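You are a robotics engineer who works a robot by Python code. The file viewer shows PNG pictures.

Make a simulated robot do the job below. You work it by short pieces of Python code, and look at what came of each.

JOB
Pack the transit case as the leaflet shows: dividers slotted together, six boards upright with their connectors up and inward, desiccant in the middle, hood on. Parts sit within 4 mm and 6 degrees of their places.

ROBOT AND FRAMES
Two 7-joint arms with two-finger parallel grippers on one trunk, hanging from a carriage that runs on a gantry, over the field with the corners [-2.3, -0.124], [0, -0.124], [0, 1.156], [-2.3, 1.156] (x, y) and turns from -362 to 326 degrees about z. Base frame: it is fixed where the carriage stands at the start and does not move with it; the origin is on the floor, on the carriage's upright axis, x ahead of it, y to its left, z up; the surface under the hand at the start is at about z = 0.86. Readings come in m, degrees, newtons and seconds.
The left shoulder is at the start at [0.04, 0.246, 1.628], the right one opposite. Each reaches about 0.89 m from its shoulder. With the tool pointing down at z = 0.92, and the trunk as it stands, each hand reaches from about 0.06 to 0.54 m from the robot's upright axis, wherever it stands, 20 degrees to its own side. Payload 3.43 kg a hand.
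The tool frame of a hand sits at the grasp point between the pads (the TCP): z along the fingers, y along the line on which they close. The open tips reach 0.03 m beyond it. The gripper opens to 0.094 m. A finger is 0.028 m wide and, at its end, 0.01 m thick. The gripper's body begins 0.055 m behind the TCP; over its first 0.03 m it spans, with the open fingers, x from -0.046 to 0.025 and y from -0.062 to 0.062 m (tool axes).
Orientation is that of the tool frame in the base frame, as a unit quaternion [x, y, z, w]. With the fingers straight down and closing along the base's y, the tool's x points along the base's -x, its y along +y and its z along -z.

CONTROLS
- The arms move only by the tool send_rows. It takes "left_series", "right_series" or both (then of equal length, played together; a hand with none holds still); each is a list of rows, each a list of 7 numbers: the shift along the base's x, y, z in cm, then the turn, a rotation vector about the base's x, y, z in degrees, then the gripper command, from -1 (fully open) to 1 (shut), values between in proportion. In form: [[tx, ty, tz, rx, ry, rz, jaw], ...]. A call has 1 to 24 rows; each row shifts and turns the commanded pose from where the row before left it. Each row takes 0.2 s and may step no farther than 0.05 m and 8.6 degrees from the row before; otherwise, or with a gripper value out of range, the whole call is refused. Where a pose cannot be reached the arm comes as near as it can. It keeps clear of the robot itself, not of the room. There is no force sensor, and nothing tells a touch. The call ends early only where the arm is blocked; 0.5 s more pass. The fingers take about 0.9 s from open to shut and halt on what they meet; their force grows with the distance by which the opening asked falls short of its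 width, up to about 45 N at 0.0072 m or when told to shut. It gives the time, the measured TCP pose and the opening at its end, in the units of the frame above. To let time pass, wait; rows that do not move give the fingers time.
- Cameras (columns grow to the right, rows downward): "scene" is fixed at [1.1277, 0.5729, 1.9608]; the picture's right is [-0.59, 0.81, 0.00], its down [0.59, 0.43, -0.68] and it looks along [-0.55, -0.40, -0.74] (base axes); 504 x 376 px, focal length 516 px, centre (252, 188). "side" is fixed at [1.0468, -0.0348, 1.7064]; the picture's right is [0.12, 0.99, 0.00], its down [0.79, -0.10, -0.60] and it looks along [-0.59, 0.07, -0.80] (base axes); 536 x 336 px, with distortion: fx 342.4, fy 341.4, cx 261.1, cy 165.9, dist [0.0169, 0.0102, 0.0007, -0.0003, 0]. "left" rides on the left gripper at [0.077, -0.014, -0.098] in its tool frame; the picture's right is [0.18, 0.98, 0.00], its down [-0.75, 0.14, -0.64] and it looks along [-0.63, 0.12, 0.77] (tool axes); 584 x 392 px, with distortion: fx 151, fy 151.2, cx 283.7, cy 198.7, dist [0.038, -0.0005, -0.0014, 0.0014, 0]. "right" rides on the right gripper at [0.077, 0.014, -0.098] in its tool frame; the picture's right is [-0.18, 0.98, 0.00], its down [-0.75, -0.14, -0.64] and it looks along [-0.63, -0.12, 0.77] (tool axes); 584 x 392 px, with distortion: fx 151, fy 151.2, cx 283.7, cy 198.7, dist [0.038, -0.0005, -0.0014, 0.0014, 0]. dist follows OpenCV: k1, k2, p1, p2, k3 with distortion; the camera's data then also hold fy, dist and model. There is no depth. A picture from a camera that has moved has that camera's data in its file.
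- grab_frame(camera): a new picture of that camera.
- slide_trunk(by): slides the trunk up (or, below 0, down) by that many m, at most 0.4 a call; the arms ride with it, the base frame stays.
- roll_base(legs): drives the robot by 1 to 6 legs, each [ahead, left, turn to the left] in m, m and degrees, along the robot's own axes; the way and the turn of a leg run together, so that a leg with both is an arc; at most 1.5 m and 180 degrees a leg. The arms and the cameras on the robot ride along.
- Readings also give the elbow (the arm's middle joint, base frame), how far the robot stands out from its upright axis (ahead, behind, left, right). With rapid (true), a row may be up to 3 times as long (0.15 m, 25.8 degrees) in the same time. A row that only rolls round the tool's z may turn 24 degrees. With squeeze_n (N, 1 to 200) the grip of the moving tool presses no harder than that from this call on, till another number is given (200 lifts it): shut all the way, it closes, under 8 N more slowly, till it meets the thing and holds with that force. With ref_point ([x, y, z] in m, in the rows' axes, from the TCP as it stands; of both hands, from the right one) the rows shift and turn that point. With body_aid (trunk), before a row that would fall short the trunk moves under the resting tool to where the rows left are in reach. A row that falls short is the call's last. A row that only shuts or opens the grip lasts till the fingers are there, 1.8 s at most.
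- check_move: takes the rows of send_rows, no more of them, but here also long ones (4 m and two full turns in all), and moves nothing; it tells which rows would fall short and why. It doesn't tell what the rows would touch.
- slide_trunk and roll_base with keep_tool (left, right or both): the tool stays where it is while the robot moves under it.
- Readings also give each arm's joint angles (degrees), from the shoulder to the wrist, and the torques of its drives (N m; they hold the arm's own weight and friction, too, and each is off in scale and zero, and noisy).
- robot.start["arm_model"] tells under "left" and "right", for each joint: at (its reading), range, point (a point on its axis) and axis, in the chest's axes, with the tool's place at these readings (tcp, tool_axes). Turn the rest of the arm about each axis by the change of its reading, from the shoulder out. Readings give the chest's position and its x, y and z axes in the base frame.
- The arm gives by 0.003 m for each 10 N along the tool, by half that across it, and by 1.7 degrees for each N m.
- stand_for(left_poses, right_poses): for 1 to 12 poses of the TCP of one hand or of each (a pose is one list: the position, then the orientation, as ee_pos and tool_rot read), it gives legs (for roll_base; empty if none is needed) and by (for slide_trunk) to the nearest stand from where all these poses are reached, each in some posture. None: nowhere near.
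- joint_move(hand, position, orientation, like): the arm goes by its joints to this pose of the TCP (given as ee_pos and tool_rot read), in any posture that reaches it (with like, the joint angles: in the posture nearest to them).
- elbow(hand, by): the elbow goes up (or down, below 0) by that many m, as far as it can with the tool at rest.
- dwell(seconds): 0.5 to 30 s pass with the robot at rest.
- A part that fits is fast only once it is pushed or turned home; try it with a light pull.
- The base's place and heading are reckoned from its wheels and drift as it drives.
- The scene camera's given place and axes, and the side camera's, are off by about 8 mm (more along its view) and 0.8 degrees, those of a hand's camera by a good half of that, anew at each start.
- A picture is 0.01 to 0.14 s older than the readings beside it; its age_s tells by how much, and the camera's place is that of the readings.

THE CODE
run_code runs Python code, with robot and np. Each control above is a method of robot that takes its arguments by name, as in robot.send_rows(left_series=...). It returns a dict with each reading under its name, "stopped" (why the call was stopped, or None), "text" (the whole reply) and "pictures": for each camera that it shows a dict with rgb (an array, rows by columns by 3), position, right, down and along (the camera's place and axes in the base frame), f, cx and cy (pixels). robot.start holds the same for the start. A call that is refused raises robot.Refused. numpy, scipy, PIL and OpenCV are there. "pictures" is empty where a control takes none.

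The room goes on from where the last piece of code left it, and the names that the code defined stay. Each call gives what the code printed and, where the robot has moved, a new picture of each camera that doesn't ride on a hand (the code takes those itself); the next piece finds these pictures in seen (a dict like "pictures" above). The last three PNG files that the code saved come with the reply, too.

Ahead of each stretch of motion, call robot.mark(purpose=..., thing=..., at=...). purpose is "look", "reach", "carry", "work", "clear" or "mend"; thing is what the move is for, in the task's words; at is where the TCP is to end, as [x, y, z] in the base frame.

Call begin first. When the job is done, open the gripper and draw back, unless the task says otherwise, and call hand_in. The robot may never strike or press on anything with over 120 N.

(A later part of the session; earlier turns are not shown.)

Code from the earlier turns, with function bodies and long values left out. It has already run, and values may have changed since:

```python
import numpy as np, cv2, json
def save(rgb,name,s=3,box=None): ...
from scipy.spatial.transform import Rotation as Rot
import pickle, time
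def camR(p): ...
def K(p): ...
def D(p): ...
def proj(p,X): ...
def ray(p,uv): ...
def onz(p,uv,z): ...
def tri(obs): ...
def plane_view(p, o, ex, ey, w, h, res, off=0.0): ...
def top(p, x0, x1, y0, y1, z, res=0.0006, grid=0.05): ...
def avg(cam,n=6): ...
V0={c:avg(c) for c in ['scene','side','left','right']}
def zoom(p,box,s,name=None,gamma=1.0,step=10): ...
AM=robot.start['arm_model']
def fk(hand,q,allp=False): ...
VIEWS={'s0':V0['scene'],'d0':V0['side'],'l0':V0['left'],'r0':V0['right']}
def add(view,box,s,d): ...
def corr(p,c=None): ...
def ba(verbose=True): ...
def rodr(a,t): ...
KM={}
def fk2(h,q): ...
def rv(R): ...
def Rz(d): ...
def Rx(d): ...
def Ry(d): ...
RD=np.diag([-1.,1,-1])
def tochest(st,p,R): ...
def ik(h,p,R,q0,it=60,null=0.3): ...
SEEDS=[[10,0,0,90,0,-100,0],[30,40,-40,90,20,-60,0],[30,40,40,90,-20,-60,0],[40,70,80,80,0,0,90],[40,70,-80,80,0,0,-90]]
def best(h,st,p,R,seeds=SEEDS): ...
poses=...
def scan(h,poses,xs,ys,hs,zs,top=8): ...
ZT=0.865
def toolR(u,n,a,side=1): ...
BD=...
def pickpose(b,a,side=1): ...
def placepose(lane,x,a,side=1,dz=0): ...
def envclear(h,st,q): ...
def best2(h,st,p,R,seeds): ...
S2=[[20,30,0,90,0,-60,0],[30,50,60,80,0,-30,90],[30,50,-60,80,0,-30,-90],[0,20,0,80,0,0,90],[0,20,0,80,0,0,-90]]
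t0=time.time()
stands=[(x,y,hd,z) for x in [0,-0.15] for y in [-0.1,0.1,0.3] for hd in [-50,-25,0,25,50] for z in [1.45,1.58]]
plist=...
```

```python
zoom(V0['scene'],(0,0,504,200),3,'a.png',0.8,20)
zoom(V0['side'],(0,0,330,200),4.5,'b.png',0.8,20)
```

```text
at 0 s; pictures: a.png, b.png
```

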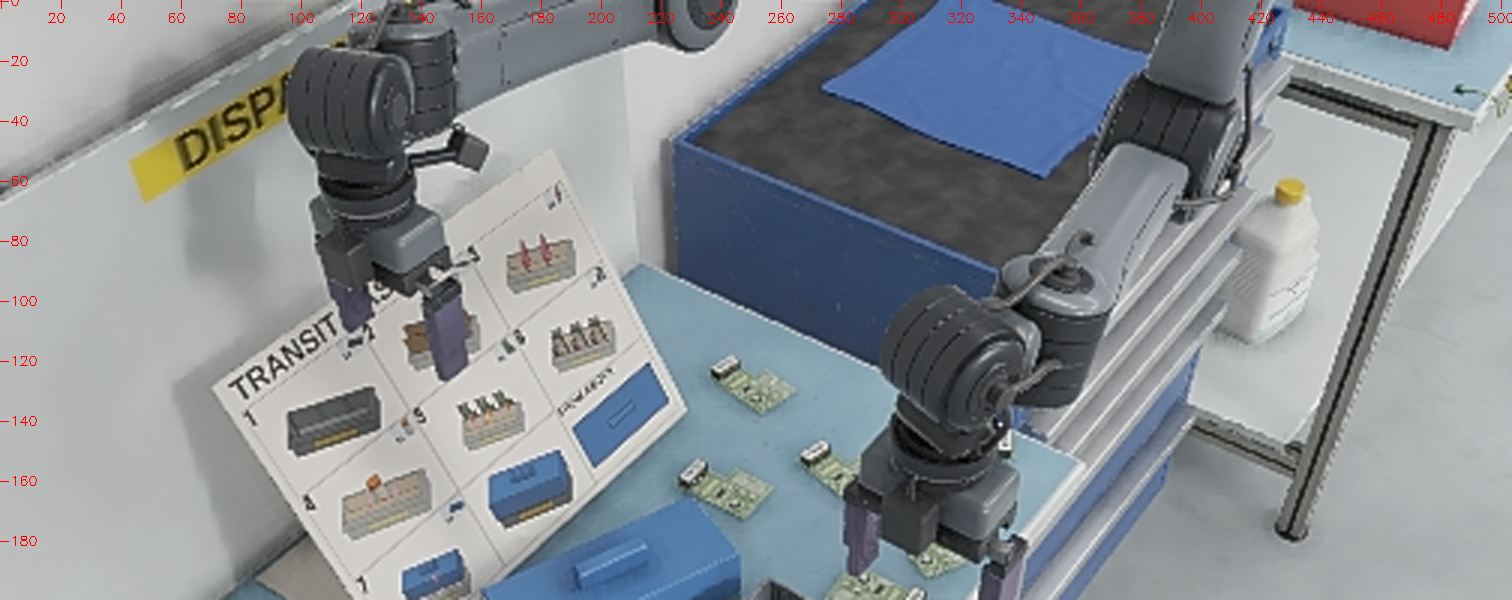

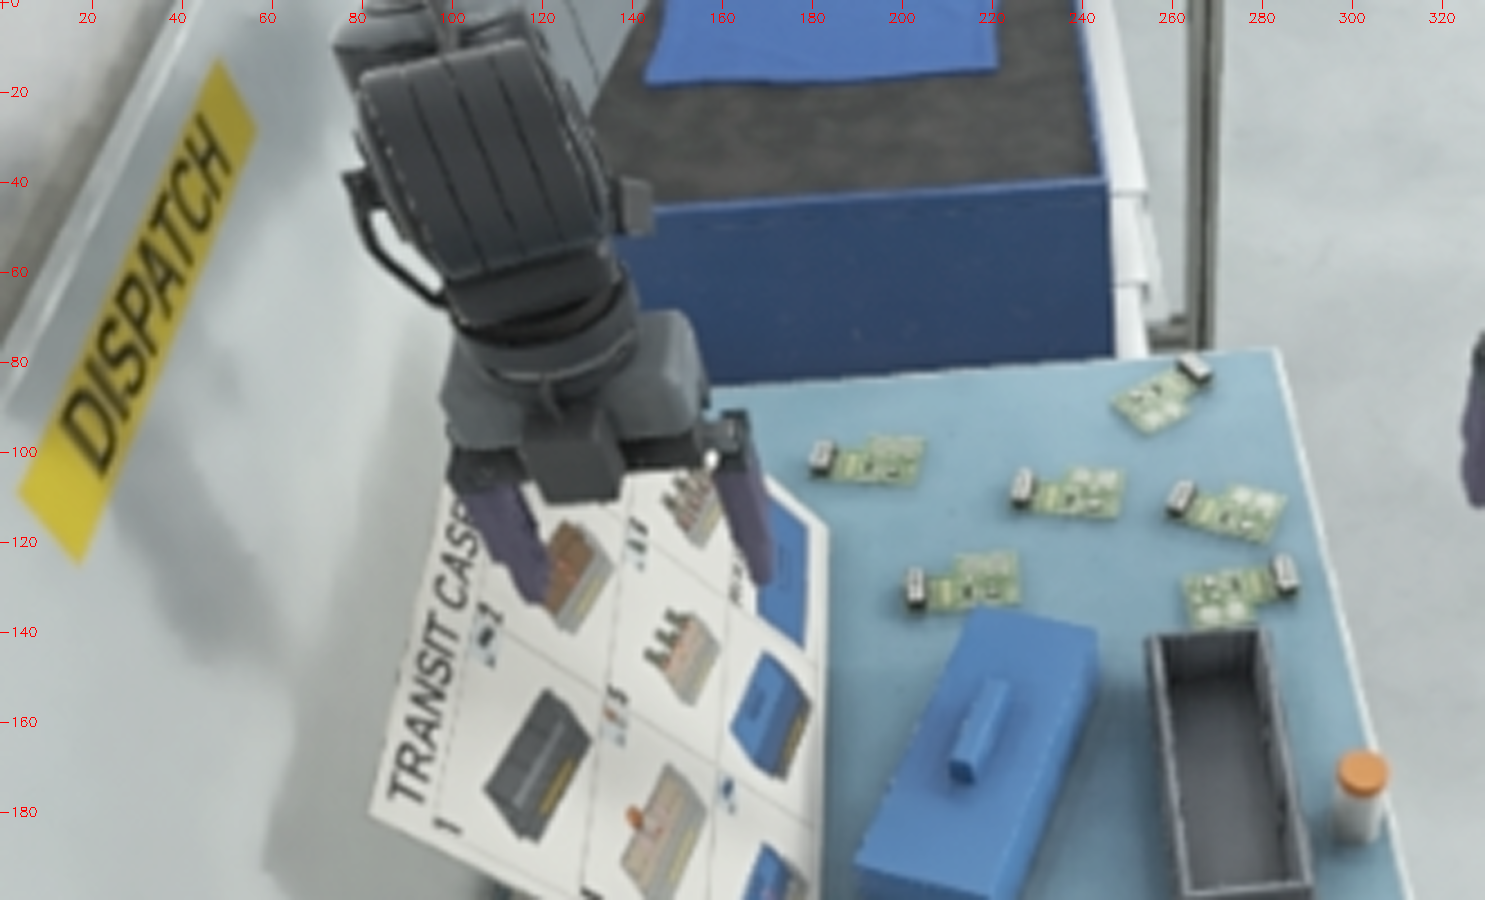

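```python
S=corr(V0['scene']);Dd=corr(V0['side'])
def t2(a,b): 
    X,e=tri([(S,np.array(a)/3-0.5),(Dd,np.array(b)/4.5-0.5)]); return np.round(X,3),e
print('cloth a',t2((822,90),(645,84))); print('cloth b',t2((1045,179),(998,67)))
print('sign top',t2((128,162),(17,492))); print('sign bot',t2((146,203),(80,566)))
print('leaf top +x',t2((212,386),(368,812)))
print('table corner',t2((1082,465),(1276,350)))
print('table back corner',onz(S,np.array((640,265))/3-.5,0.865))
for z in [0.9,0.95,1.0]: print('cab corner',onz(S,np.array((674,140))/3-.5,z),onz(Dd,np.array((1105,178))/4.5-.5,z))
def ony(p,uv,y):
    d=ray(p,uv)[0]; return p['position']+d*(y-p['position'][1])/d[1]
print('board top',ony(S,np.array((0,202))/3-.5,-0.39),ony(S,np.array((300,42))/3-.5,-0.39))
```

```text
cloth a (array([-0.261, -0.338,  0.977]), [array([-0. , -0.1]), array([0. , 0.1])])
cloth b (array([-0.253, -0.034,  0.977]), [array([ 0. , -0.5]), array([0.2, 0.4])])
sign top (array([ 0.588, -0.403,  1.306]), [array([-0. , -0.5]), array([0.4, 0.6])])
sign bot (array([ 0.584, -0.406,  1.265]), [array([-0.,  0.]), array([-0., -0.])])
leaf top +x (array([ 0.614, -0.349,  1.129]), [array([ 0. , -0.1]), array([0. , 0.1])])
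table corner (array([0.022, 0.175, 0.868]), [array([ 0.1, -0.3]), array([0.1, 0.2])])
table back corner [ 0.01923334 -0.40020267  0.865     ]
cab corner [-0.1675083  -0.49339135  0.9       ] [-0.1961127   0.05165566  0.9       ]
cab corner [-0.10645146 -0.44306526  0.95      ] [-0.11882147  0.04621446  0.95      ]
cab corner [-0.04539463 -0.39273917  1.        ] [-0.04153024  0.04077327  1.        ]
board top [ 0.69728079 -0.39        1.33578407] [ 0.41883369 -0.39        1.33013399]
at 0 s; pictures: none, as the robot has not moved
```

```python
t0=time.time()
rackp=[((0.715,-0.09,0.945),RD),((0.715,-0.09,1.02),RD),((0.715,0.04,0.945),RD),((0.47,0.05,0.94),RD),((0.47,0.09,1.02),RD),((0.435,0.068,0.94),Rz(90)@RD),((0.435,0.068,1.01),Rz(90)@RD),((0.435,0.068,0.94),Rz(-90)@RD)]
plist=[pickpose(1,28),pickpose(3,25),pickpose(2,50),pickpose(4,50),pickpose(5,50),pickpose(6,50),placepose(-1,0.47,50),placepose(-1,0.40,50,dz=0.06),placepose(1,0.40,25),placepose(1,0.54,25,dz=0.06),placepose(1,0.47,50)]
for y in [0.15,0.2,0.25,0.3]:
    for hd in [25,35,45]:
        a=[[round(best2('right',(0,y,hd,z),p,R,S2)[0]) for p,R in rackp] for z in [1.47,1.52]]
        b=[[round(best2('right',(0,y,hd,z),p,R,S2)[0]) for p,R in plist] for z in [1.56,1.62]]
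        print(y,hd,max(a,key=min),b)
print(time.time()-t0)
```

```text
0.15 25 [27, 28, 21, 22, 15, 25, 17, 20] [[9, 5, 22, 28, 11, 6, 7, 3, 28, 24, 24], [13, 23, 22, 36, -17, 2, 23, 2, 27, 33, 25]]
0.15 35 [38, 24, 37, 23, 15, 22, 18, 31] [[14, 24, 22, 29, 10, 6, 5, 4, 30, 28, 26], [9, 27, 22, 30, 14, 4, 19, 3, 30, 27, 27]]
0.15 45 [35, 22, 34, 18, 16, 31, 23, 37] [[4, 27, 22, 25, 6, 6, 6, 5, 30, 29, 27], [7, 27, 22, 27, 20, 6, 18, 5, 32, 29, 29]]
0.2 25 [22, 29, 27, 20, 15, 23, 18, 21] [[16, 18, 22, 29, 8, 4, 8, 3, 28, 24, 24], [21, 24, 22, 36, 16, 15, 21, 4, 28, 32, 23]]
0.2 35 [40, 25, 37, 19, 16, 28, 20, 36] [[16, 25, 22, 28, 6, 5, 7, 4, 29, 28, 26], [14, 27, 22, 29, 21, 15, 20, 4, 29, 31, 25]]
0.2 45 [37, 23, 34, 22, 18, 37, 24, 36] [[9, 27, 20, 24, 6, 6, 9, 4, 29, 28, 25], [21, 27, 22, 26, 22, 15, 21, 7, 31, 30, 27]]
0.25 25 [36, 22, 32, 19, 9, 20, 13, 26] [[19, 19, 22, 32, 8, 5, 10, 3, 28, 25, 24], [25, 24, 22, 34, 22, 19, 20, 7, 33, 30, 21]]
0.25 35 [33, 27, 38, 22, 16, 34, 26, 40] [[18, 27, 22, 26, 7, 5, 10, 3, 29, 28, 25], [23, 23, 22, 27, 24, 20, 21, 7, 31, 35, 24]]
0.25 45 [40, 25, 35, 24, 19, 22, 17, 35] [[20, 20, 22, 22, 8, 7, 12, 3, 27, 28, 24], [13, 27, 17, 25, 23, 21, 23, 11, 31, 35, 25]]
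0.3 25 [27, 25, 33, 19, 11, 24, 16, 30] [[21, 21, 22, 33, 9, 6, 14, 2, 28, 31, 24], [24, 27, 22, 32, 21, 19, 20, 10, 32, 25, 39]]
0.3 35 [22, 30, 39, 26, 22, 24, 27, 40] [[20, 21, 21, 24, 9, 7, 14, 5, 28, 29, 25], [11, 27, 16, 25, 20, 20, 21, 12, 33, 29, 23]]
0.3 45 [30, 28, 36, 22, 15, 37, 18, 36] [[17, 21, 22, 21, 10, 9, 17, 8, 27, 27, 22], [-26, 27, -6, 25, 21, 23, 23, 15, 31, 30, 24]]
31.5564706325531
at 0 s; pictures: none, as the robot has not moved
```

```python
ST={}
def upd(r):
    for k,v in r.items():
        if k not in('pictures','text'): ST[k]=v
    return r
def show():
    print({k:ST[k] for k in ['t','stopped','right_ee_pos','right_tool_rot','right_finger_gap','right_joint angles','right_joint torques','robot x, y, heading','chest position'] if k in ST})
def snap(name,cam='right',n=4):
    p=avg(cam,n); p['ee']=np.array(ST['right_ee_pos']); p['eq']=np.array(ST['right_tool_rot']); p['gap']=ST['right_finger_gap']; p['q']=ST['right_joint angles']
    ALL[name]=p; pickle.dump(ALL,open('all.pkl','wb')); return p
ALL=dict(VIEWS)
robot.mark(purpose='reach',thing='long divider',at=[0.715,-0.09,0.945])
r=upd(robot.roll_base(legs=[[0,0.25,0],[0,0,35]])); print(r['text'])
snap('r1')
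r=upd(robot.slide_trunk(by=-0.11)); print(r['text'])
snap('r2'); snap('s1','scene'); snap('d1','side')
zoom(ALL['r1'],(0,0,584,280),2.5,'a.png',0.8,20)
zoom(ALL['s1'],(65,45,235,230),8,'b.png',1,20)
```

```text
t: 3.3
left_ee_pos: [0.254, 0.7236, 1.1602]
left_tool_rot: [-0.3, 0.954, -0.001, 0.002]
left_finger_gap: 0.0938
left_joint angles: [9.9, -4.8, 9.2, 93.5, -26.6, -103.9, 17.7]
left_joint torques: [9.66, -0.67, -1.07, 8.08, 0.02, -0.09, 0.03]
left_elbow: [-0.0254, 0.5068, 1.3004]
right_ee_pos: [0.5505, 0.3611, 1.1846]
right_tool_rot: [-0.3, 0.954, -0.001, 0.0]
right_finger_gap: 0.0939
right_joint angles: [16.3, -5.2, 6.8, 88.8, -25.9, -106.1, 19.9]
right_joint torques: [15.0, -0.07, -0.87, 8.77, 0.1, 0.04, 0.03]
right_elbow: [0.2581, 0.1606, 1.3129]
trunk travel left (down, up): [-0.781, 0.0]
robot x, y, heading: [0.0001, 0.252, 35.0]
stands out: [0.565, 0.094, 0.317, 0.308]
chest position: [-0.0011, 0.2489, 1.6285]
chest axes: [[0.8191, 0.5736, 0.0], [-0.5736, 0.8191, 0.0003], [0.0002, -0.0003, 1.0]]
t: 5.2
left_ee_pos: [0.2551, 0.722, 1.05]
left_tool_rot: [-0.3, 0.954, 0.0, 0.001]
left_finger_gap: 0.0938
left_joint angles: [10.0, -4.9, 9.3, 93.4, -27.4, -104.0, 18.4]
left_joint torques: [9.39, -0.32, -0.85, 7.87, -0.03, 0.04, 0.01]
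left_elbow: [-0.0216, 0.5033, 1.1914]
right_ee_pos: [0.5504, 0.3621, 1.076]
right_tool_rot: [-0.3, 0.954, 0.0, 0.001]
right_finger_gap: 0.0939
right_joint angles: [16.3, -5.2, 6.7, 89.0, -25.3, -106.1, 19.4]
right_joint torques: [14.74, 0.56, -1.53, 8.22, 0.16, 0.02, 0.1]
right_elbow: [0.2604, 0.1636, 1.2018]
trunk travel left (down, up): [-0.671, 0.11]
robot x, y, heading: [0.0001, 0.252, 35.0]
stands out: [0.565, 0.094, 0.317, 0.308]
chest position: [-0.0012, 0.2489, 1.5187]
chest axes: [[0.8196, 0.573, 0.0001], [-0.573, 0.8196, 0.0], [-0.0001, -0.0001, 1.0]]
at 5 s; pictures: scene, side, a.png, b.png
```

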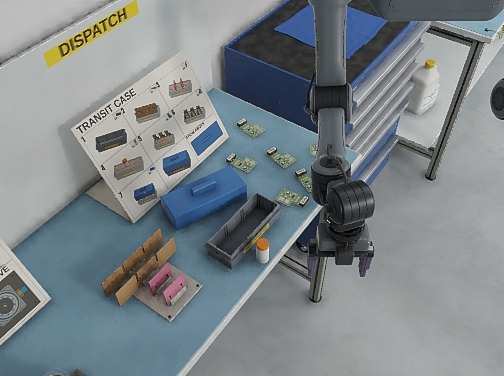

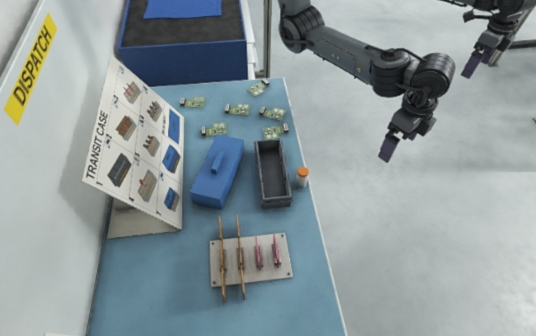

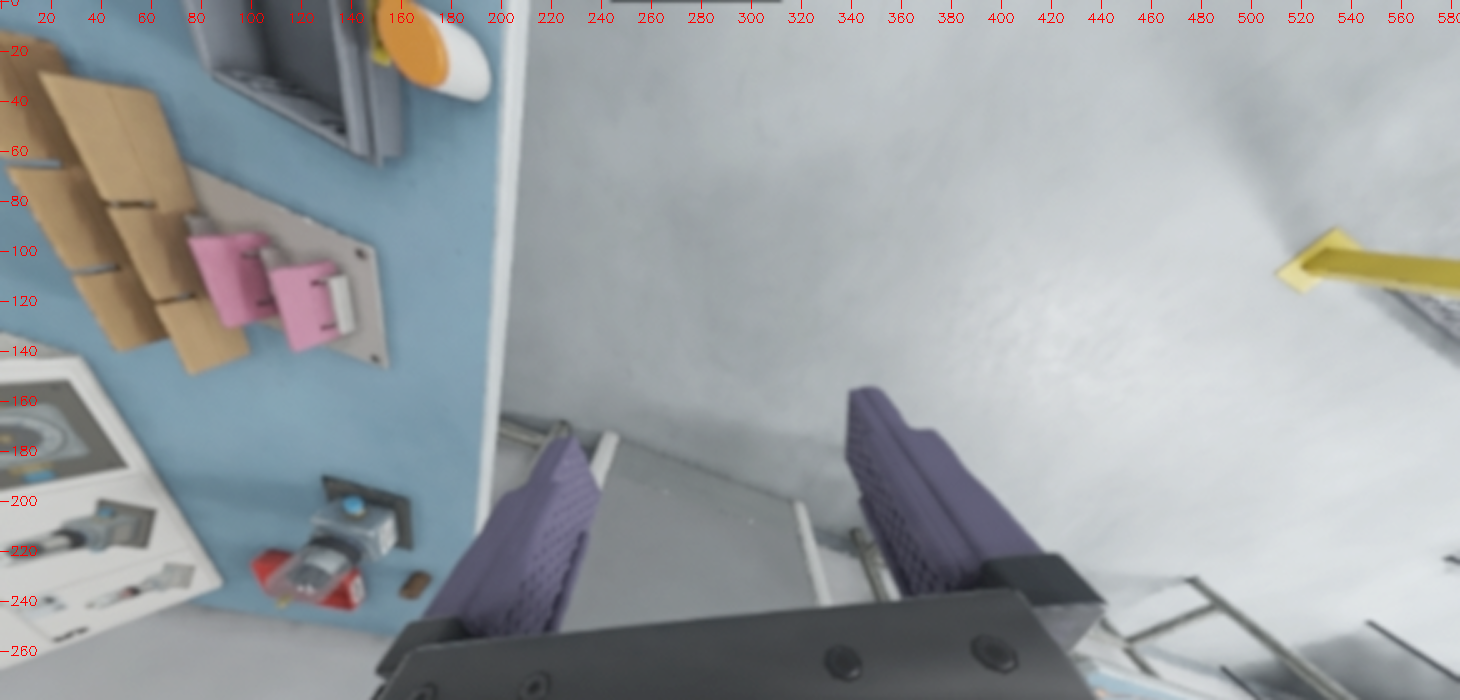

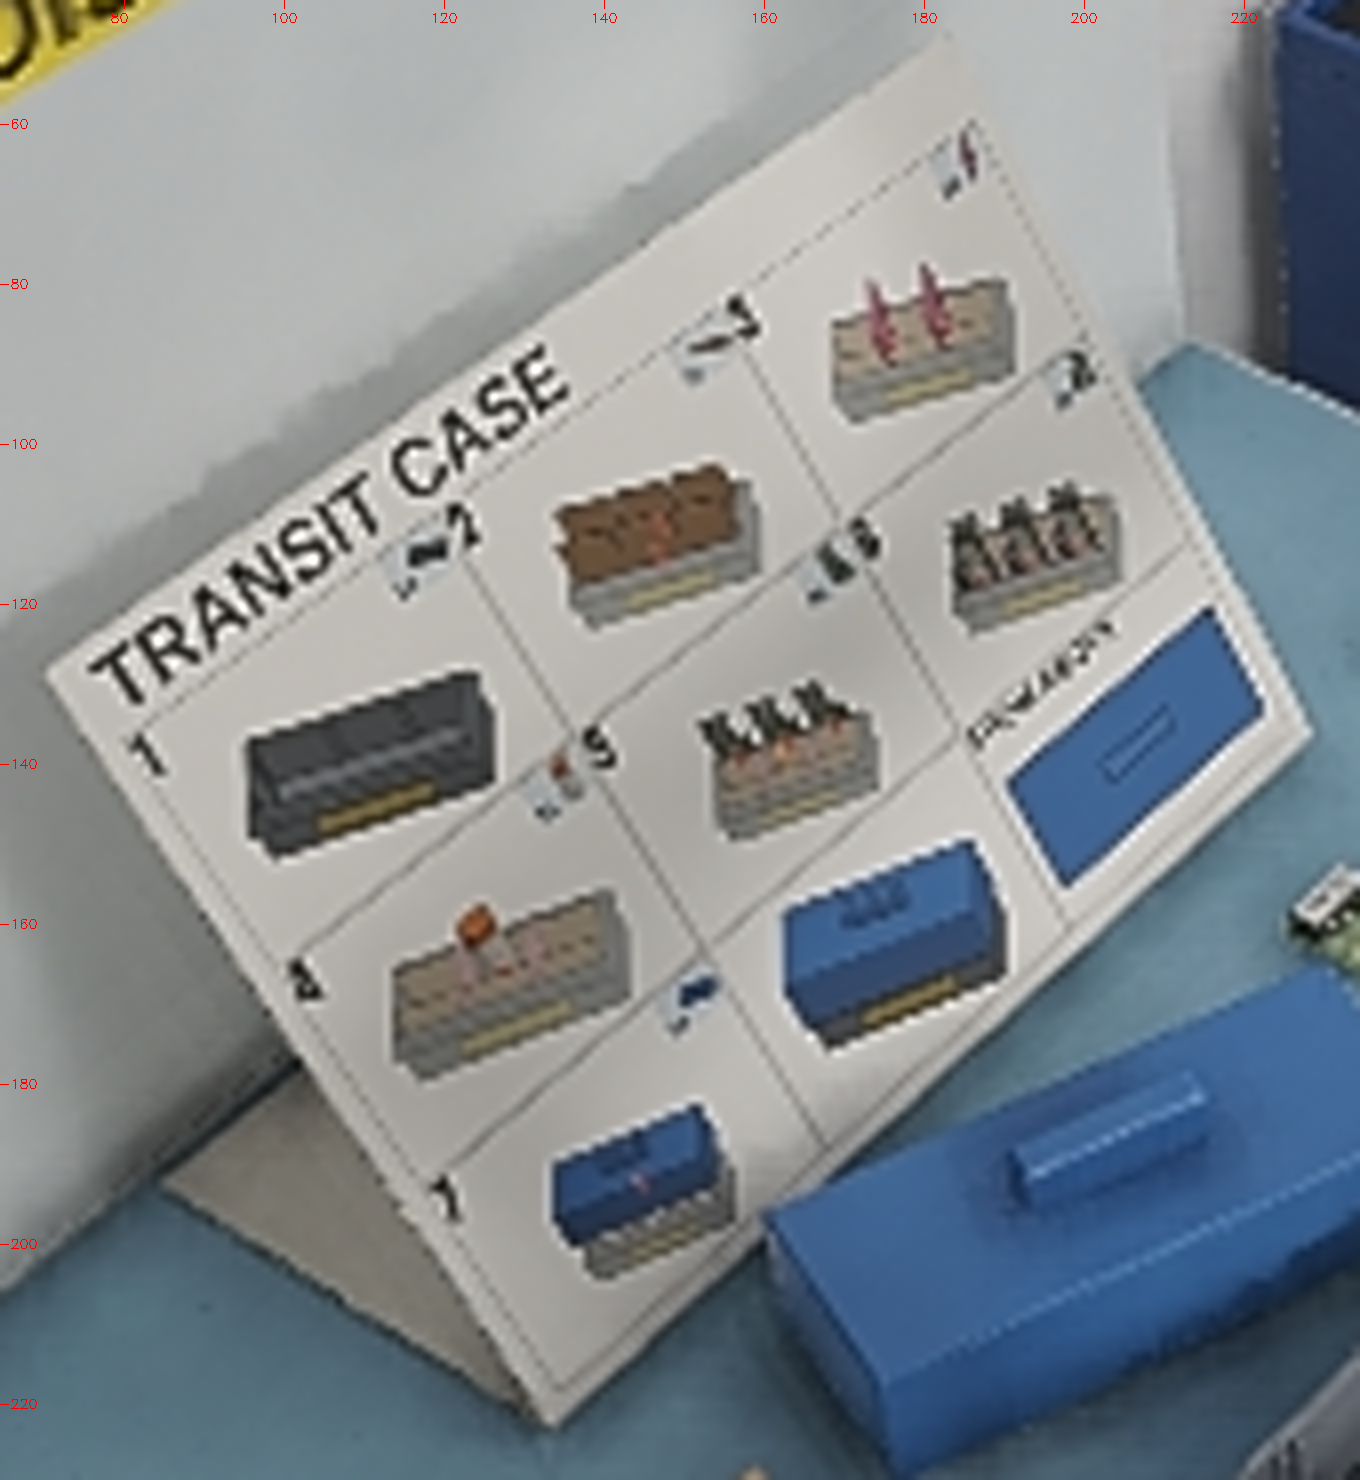

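```python
from scipy.spatial.transform import Slerp
from scipy.interpolate import CubicSpline, PchipInterpolator
def cur(): return np.array(ST['right_ee_pos']),Rot.from_quat(ST['right_tool_rot']).as_matrix()
def jaw(gap): return float(np.clip(1-2*gap/0.094,-1,1))
JAW=[-1.0]
def mkrows(wps,v=0.04,w=7.5,j=None,start=None,jspan=(0,1),ease=True,nmin=1):
    p0,R0=start if start is not None else cur()
    Ps=[np.array(p0,float)]+[np.array(p,float) for p,R in wps]; Rs=[R0]+[R for p,R in wps]
    d=[max(np.linalg.norm(Ps[i+1]-Ps[i])/v,np.degrees(np.linalg.norm(rv(Rs[i+1]@Rs[i].T)))/w,1e-3) for i in range(len(wps))]
    s=np.r_[0,np.cumsum(d)]; f=PchipInterpolator(s,np.array(Ps)) if len(wps)>1 else (lambda t: Ps[0]+np.outer(np.atleast_1d(t)/s[-1],Ps[1]-Ps[0]))
    sl=Slerp(s,Rot.from_matrix(Rs)); n=max(nmin,int(np.ceil(s[-1]))+(1 if ease and s[-1]>2 else 0))
    while True:
        wt=np.ones(n)
        if ease and n>=3: wt[0]=wt[-1]=0.5
        t=np.clip(np.r_[0,np.cumsum(wt)]/wt.sum()*s[-1],0,s[-1]); PP=f(t); RR=sl(t)
        dp=np.diff(PP,axis=0); dr=np.degrees((RR[1:]*RR[:-1].inv()).as_rotvec())
        if np.linalg.norm(dp,axis=1).max()<0.049 and np.linalg.norm(dr,axis=1).max()<8.5: break
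        n+=1
    j0=JAW[0]; j=j0 if j is None else j
    fr=np.clip((np.arange(1,n+1)/n-jspan[0])/(jspan[1]-jspan[0]),0,1)
    return np.c_[dp*100,dr,j0+(j-j0)*fr].tolist()
CMD=[None]
def send(rows,**kw):
    for i in range(0,len(rows),24):
        r=upd(robot.send_rows(right_series=rows[i:i+24],**kw)); JAW[0]=rows[min(i+23,len(rows)-1)][6]
        if r['stopped']: print('STOPPED',r['stopped'],r['text']); break
    return r
def go(wps,check=True,kw={},**k):
    rows=mkrows(wps,**k)
    r=send(rows,**kw); p,R=cur()
    print('n',len(rows),'err mm',np.round((p-np.array(wps[-1][0]))*1000,1),'deg',np.round(np.degrees(rv(R@wps[-1][1].T)),2),'gap',ST['right_finger_gap'],'q',ST['right_joint angles'])
    return r
rows=mkrows([((0.48,0.06,0.995),RD)])
print(robot.check_move(right_series=rows)['text'])
robot.mark(purpose='look',thing='case',at=[0.48,0.06,0.995])
r=go([((0.48,0.06,0.995),RD)]); print(r['text'])
snap('r3'); snap('s2','scene'); snap('d2','side')
zoom(ALL['r3'],(0,0,584,300),2.5,'a.png',0.8,20)
zoom(ALL['r3'],(190,0,380,210),7,'b.png',0.6,10)
```

```text
every row is in reach
n 10 err mm [ 1.6 -2.3 -1.8] deg [0.11 0.   0.  ] gap 0.0939 q [-9.2, -11.0, 42.6, 109.2, -18.6, -95.3, 9.7]
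t: 7.7
left_ee_pos: [0.2549, 0.722, 1.0497]
left_tool_rot: [-0.3, 0.954, 0.0, 0.001]
left_finger_gap: 0.0938
left_joint angles: [10.0, -4.9, 9.3, 93.4, -27.4, -104.0, 18.3]
left_joint torques: [9.49, -0.28, -0.75, 8.09, -0.04, -0.02, -0.02]
left_elbow: [-0.0216, 0.5033, 1.1914]
right_ee_pos: [0.4816, 0.0577, 0.9932]
right_tool_rot: [0.0, 1.0, 0.001, 0.0]
right_finger_gap: 0.0939
right_joint angles: [-9.2, -11.0, 42.6, 109.2, -18.6, -95.3, 9.7]
right_joint torques: [4.23, 4.58, -0.72, 8.76, 0.1, 0.02, 0.11]
right_elbow: [0.1197, 0.0842, 1.1821]
right joints allow a turn about the tool's z of: [220.0, -150.0]
trunk travel left (down, up): [-0.671, 0.11]
robot x, y, heading: [0.0001, 0.252, 35.0]
stands out: [0.529, 0.094, 0.317, 0.492]
chest position: [-0.0013, 0.2488, 1.5187]
chest axes: [[0.8195, 0.573, 0.0], [-0.573, 0.8195, 0.0], [0.0, 0.0, 1.0]]
at 8 s; pictures: scene, side, a.png, b.png
```

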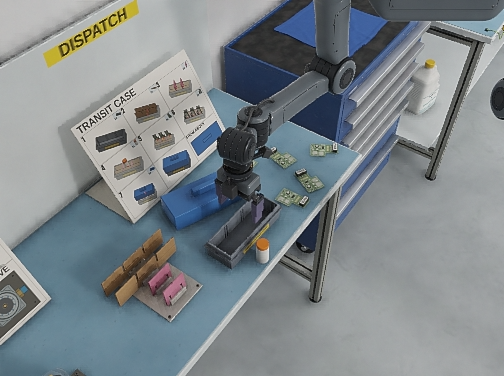

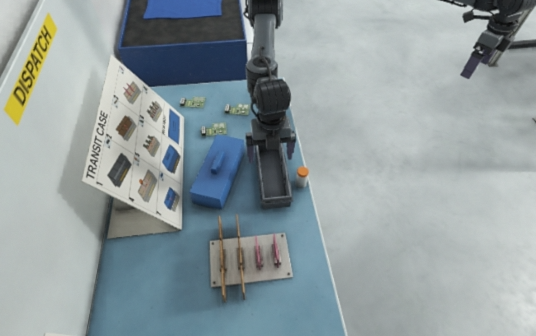

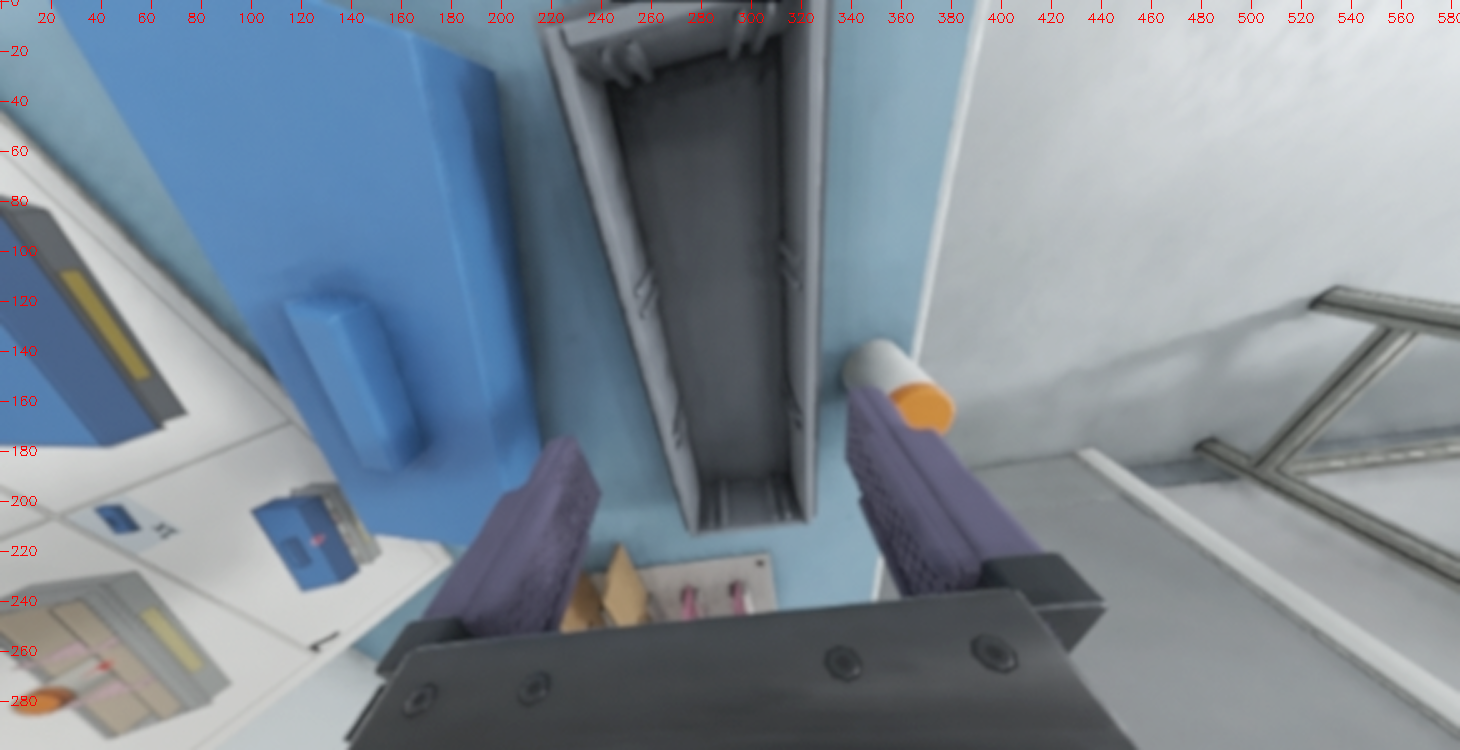

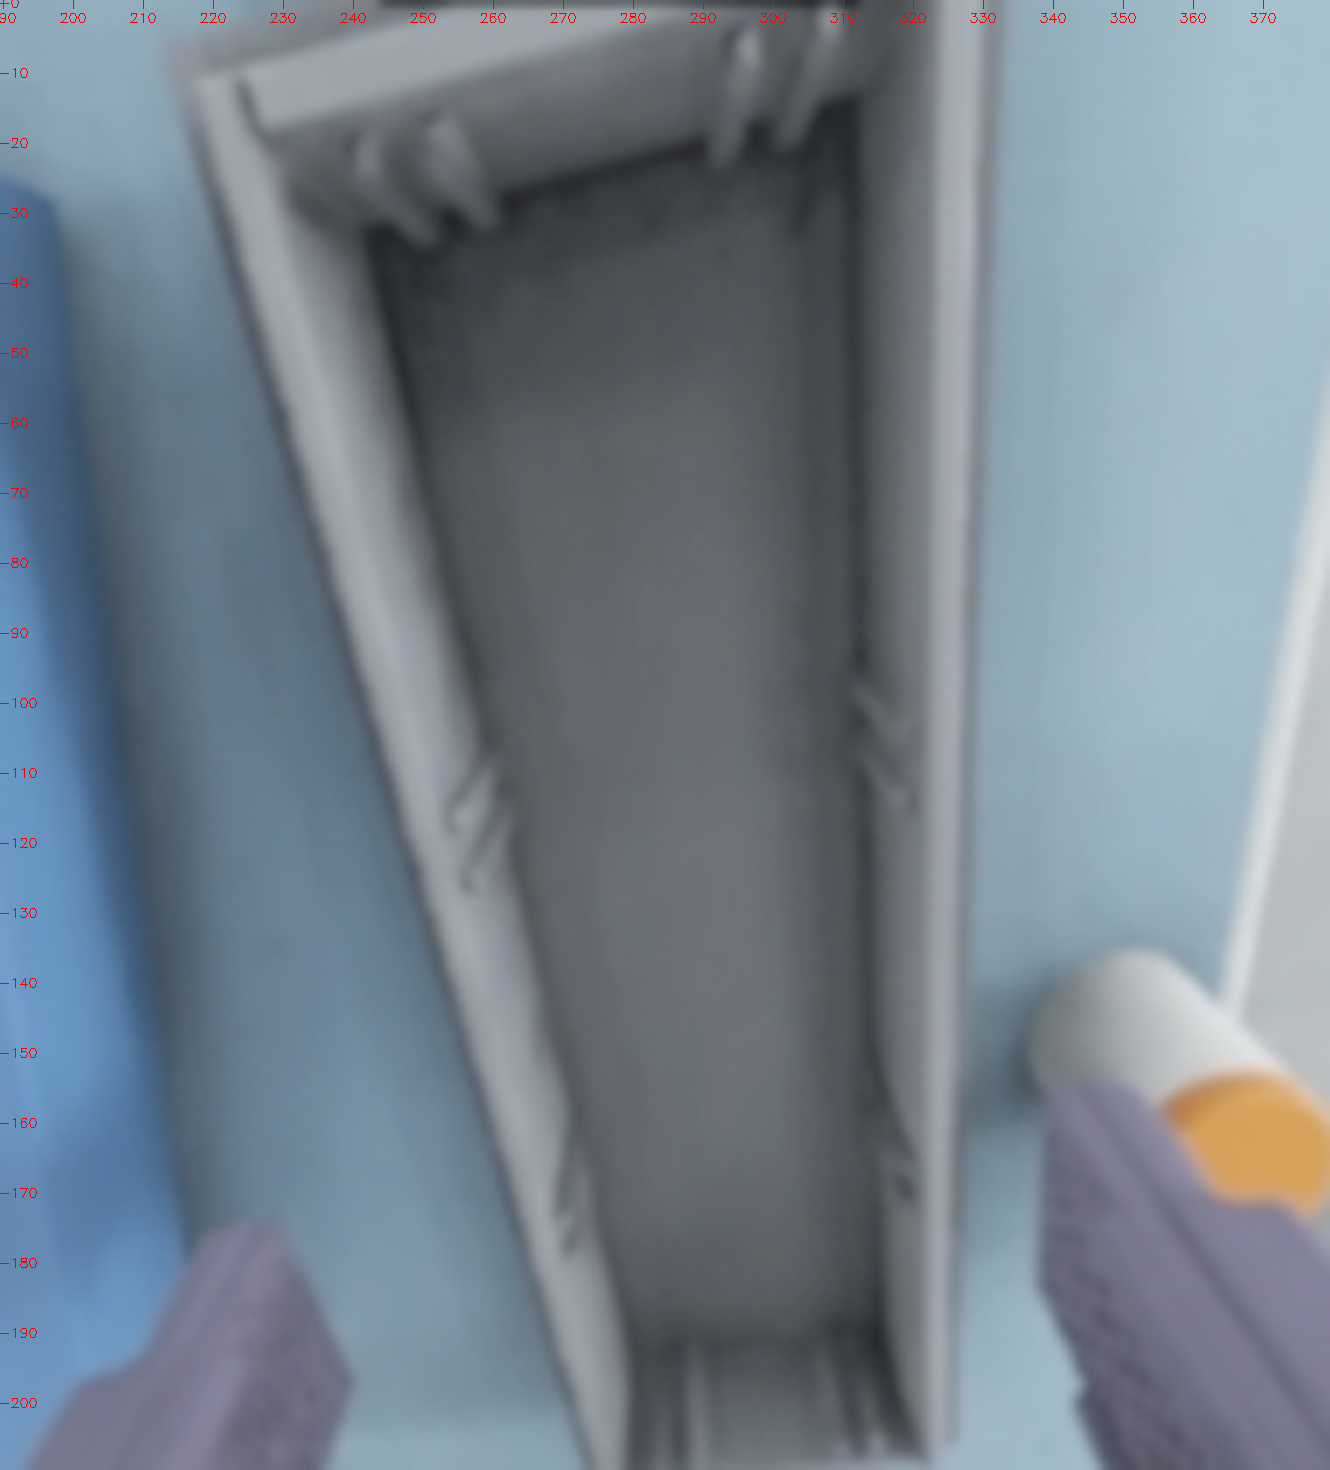

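```python
robot.mark(purpose='reach',thing='long divider',at=[0.715,-0.046,0.945])
r=go([((0.712,-0.046,0.985),RD)],j=jaw(0.036)); show()
snap('r4'); snap('s3','scene'); snap('d3','side')
zoom(ALL['r4'],(0,0,584,300),2.5,'a.png',0.8,20)
zoom(ALL['r4'],(150,0,420,250),5.5,'b.png',0.8,10)
```

```text
n 8 err mm [-3.   0.4 -1.2] deg [-0.23  0.57  0.11] gap 0.0356 q [19.9, 22.6, 43.7, 55.0, -15.0, -85.1, 1.7]
{'t': 9.8, 'stopped': None, 'right_ee_pos': [0.709, -0.0456, 0.9838], 'right_tool_rot': [-0.001, 1.0, -0.002, -0.005], 'right_finger_gap': 0.0356, 'right_joint angles': [19.9, 22.6, 43.7, 55.0, -15.0, -85.1, 1.7], 'right_joint torques': [12.38, 13.98, 0.55, 8.69, 0.1, 0.06, 0.11], 'robot x, y, heading': [0.0001, 0.252, 35.0], 'chest position': [-0.0013, 0.2489, 1.5187]}
at 10 s; pictures: scene, side, a.png, b.png
```

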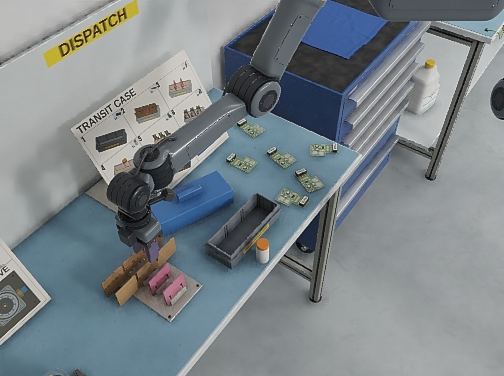

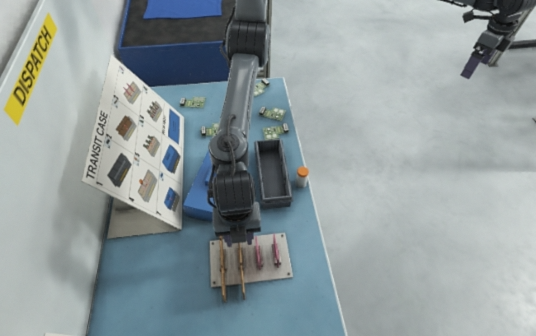

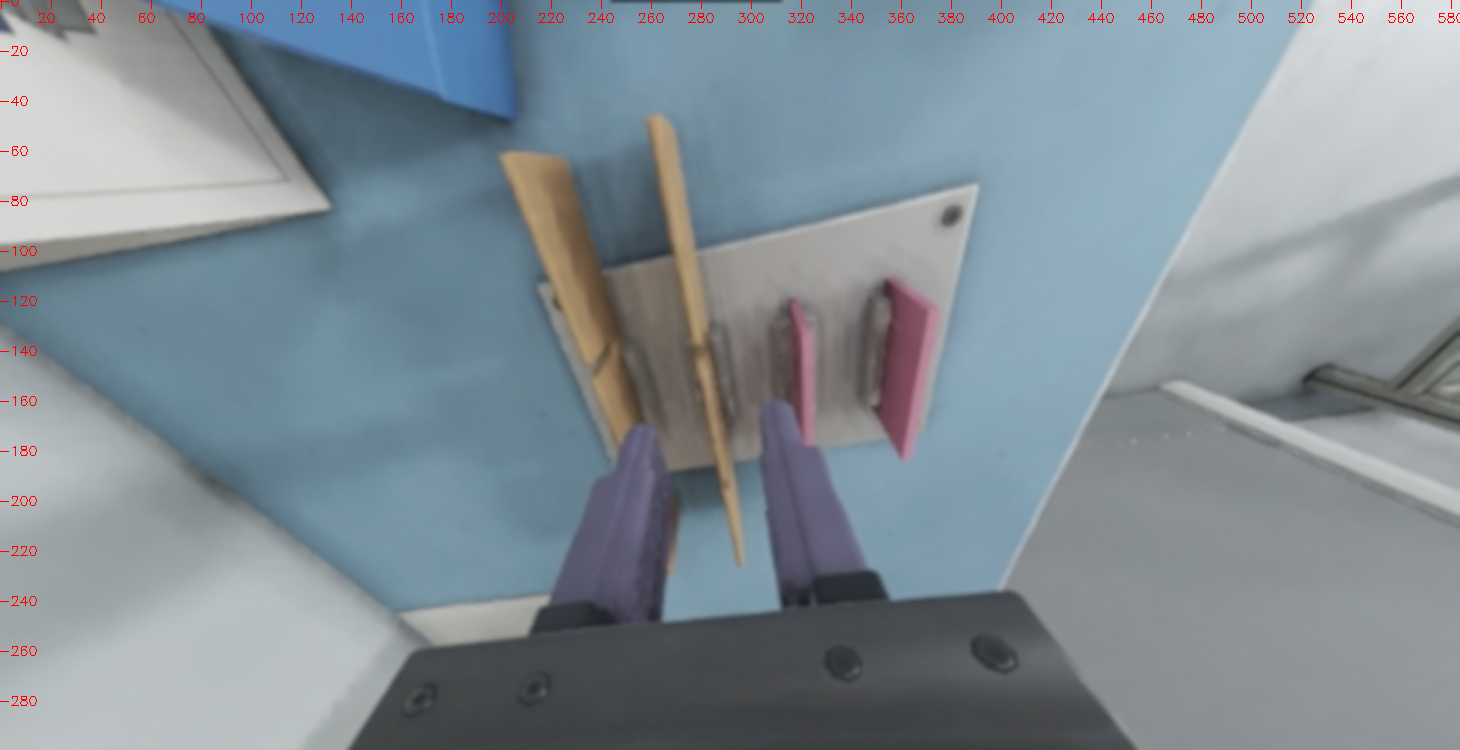

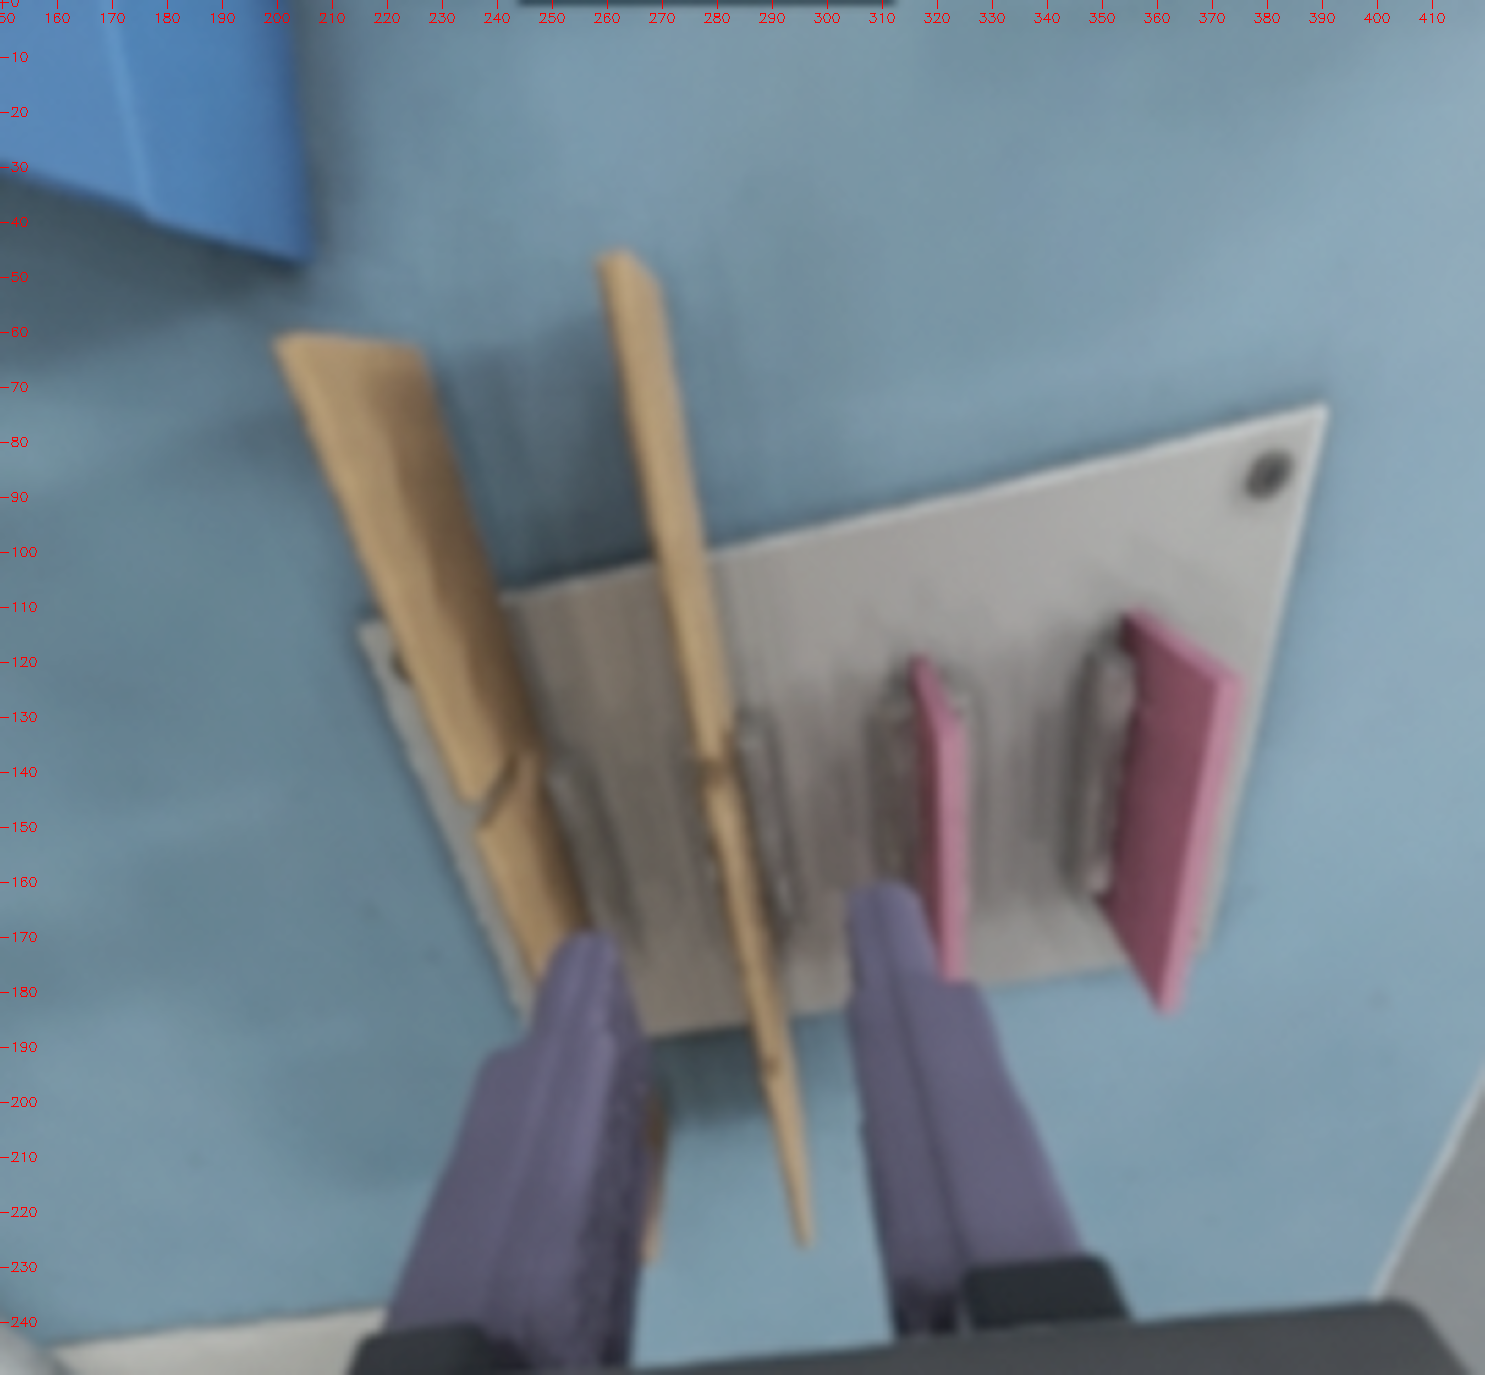

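```python
zoom(ALL['r1'],(0,0,210,160),7,'a.png',0.8,10)
zoom(ALL['r2'],(0,0,240,200),6,'b.png',0.8,10)
zoom(ALL['r3'],(150,140,400,260),6,'c.png',0.7,10)
for k in ['r1','r2','r3','r4']:
    p=ALL[k]; R=Rot.from_quat(p['eq']).as_matrix()
    print(k,np.round(R.T@(p['position']-p['ee']),4),np.round(Rot.from_matrix(camR(p)@R).as_rotvec(degrees=True),2))
```

```text
r1 [ 0.0782  0.0147 -0.0979] [ 29.02  34.93 -95.98]
r2 [ 0.0776  0.013  -0.0955] [ 28.89  34.86 -96.07]
r3 [ 0.0778  0.0148 -0.0975] [ 28.95  34.99 -96.  ]
r4 [ 0.0776  0.0149 -0.099 ] [ 29.    35.01 -96.03]
at 10 s; pictures: a.png, b.png, c.png
```

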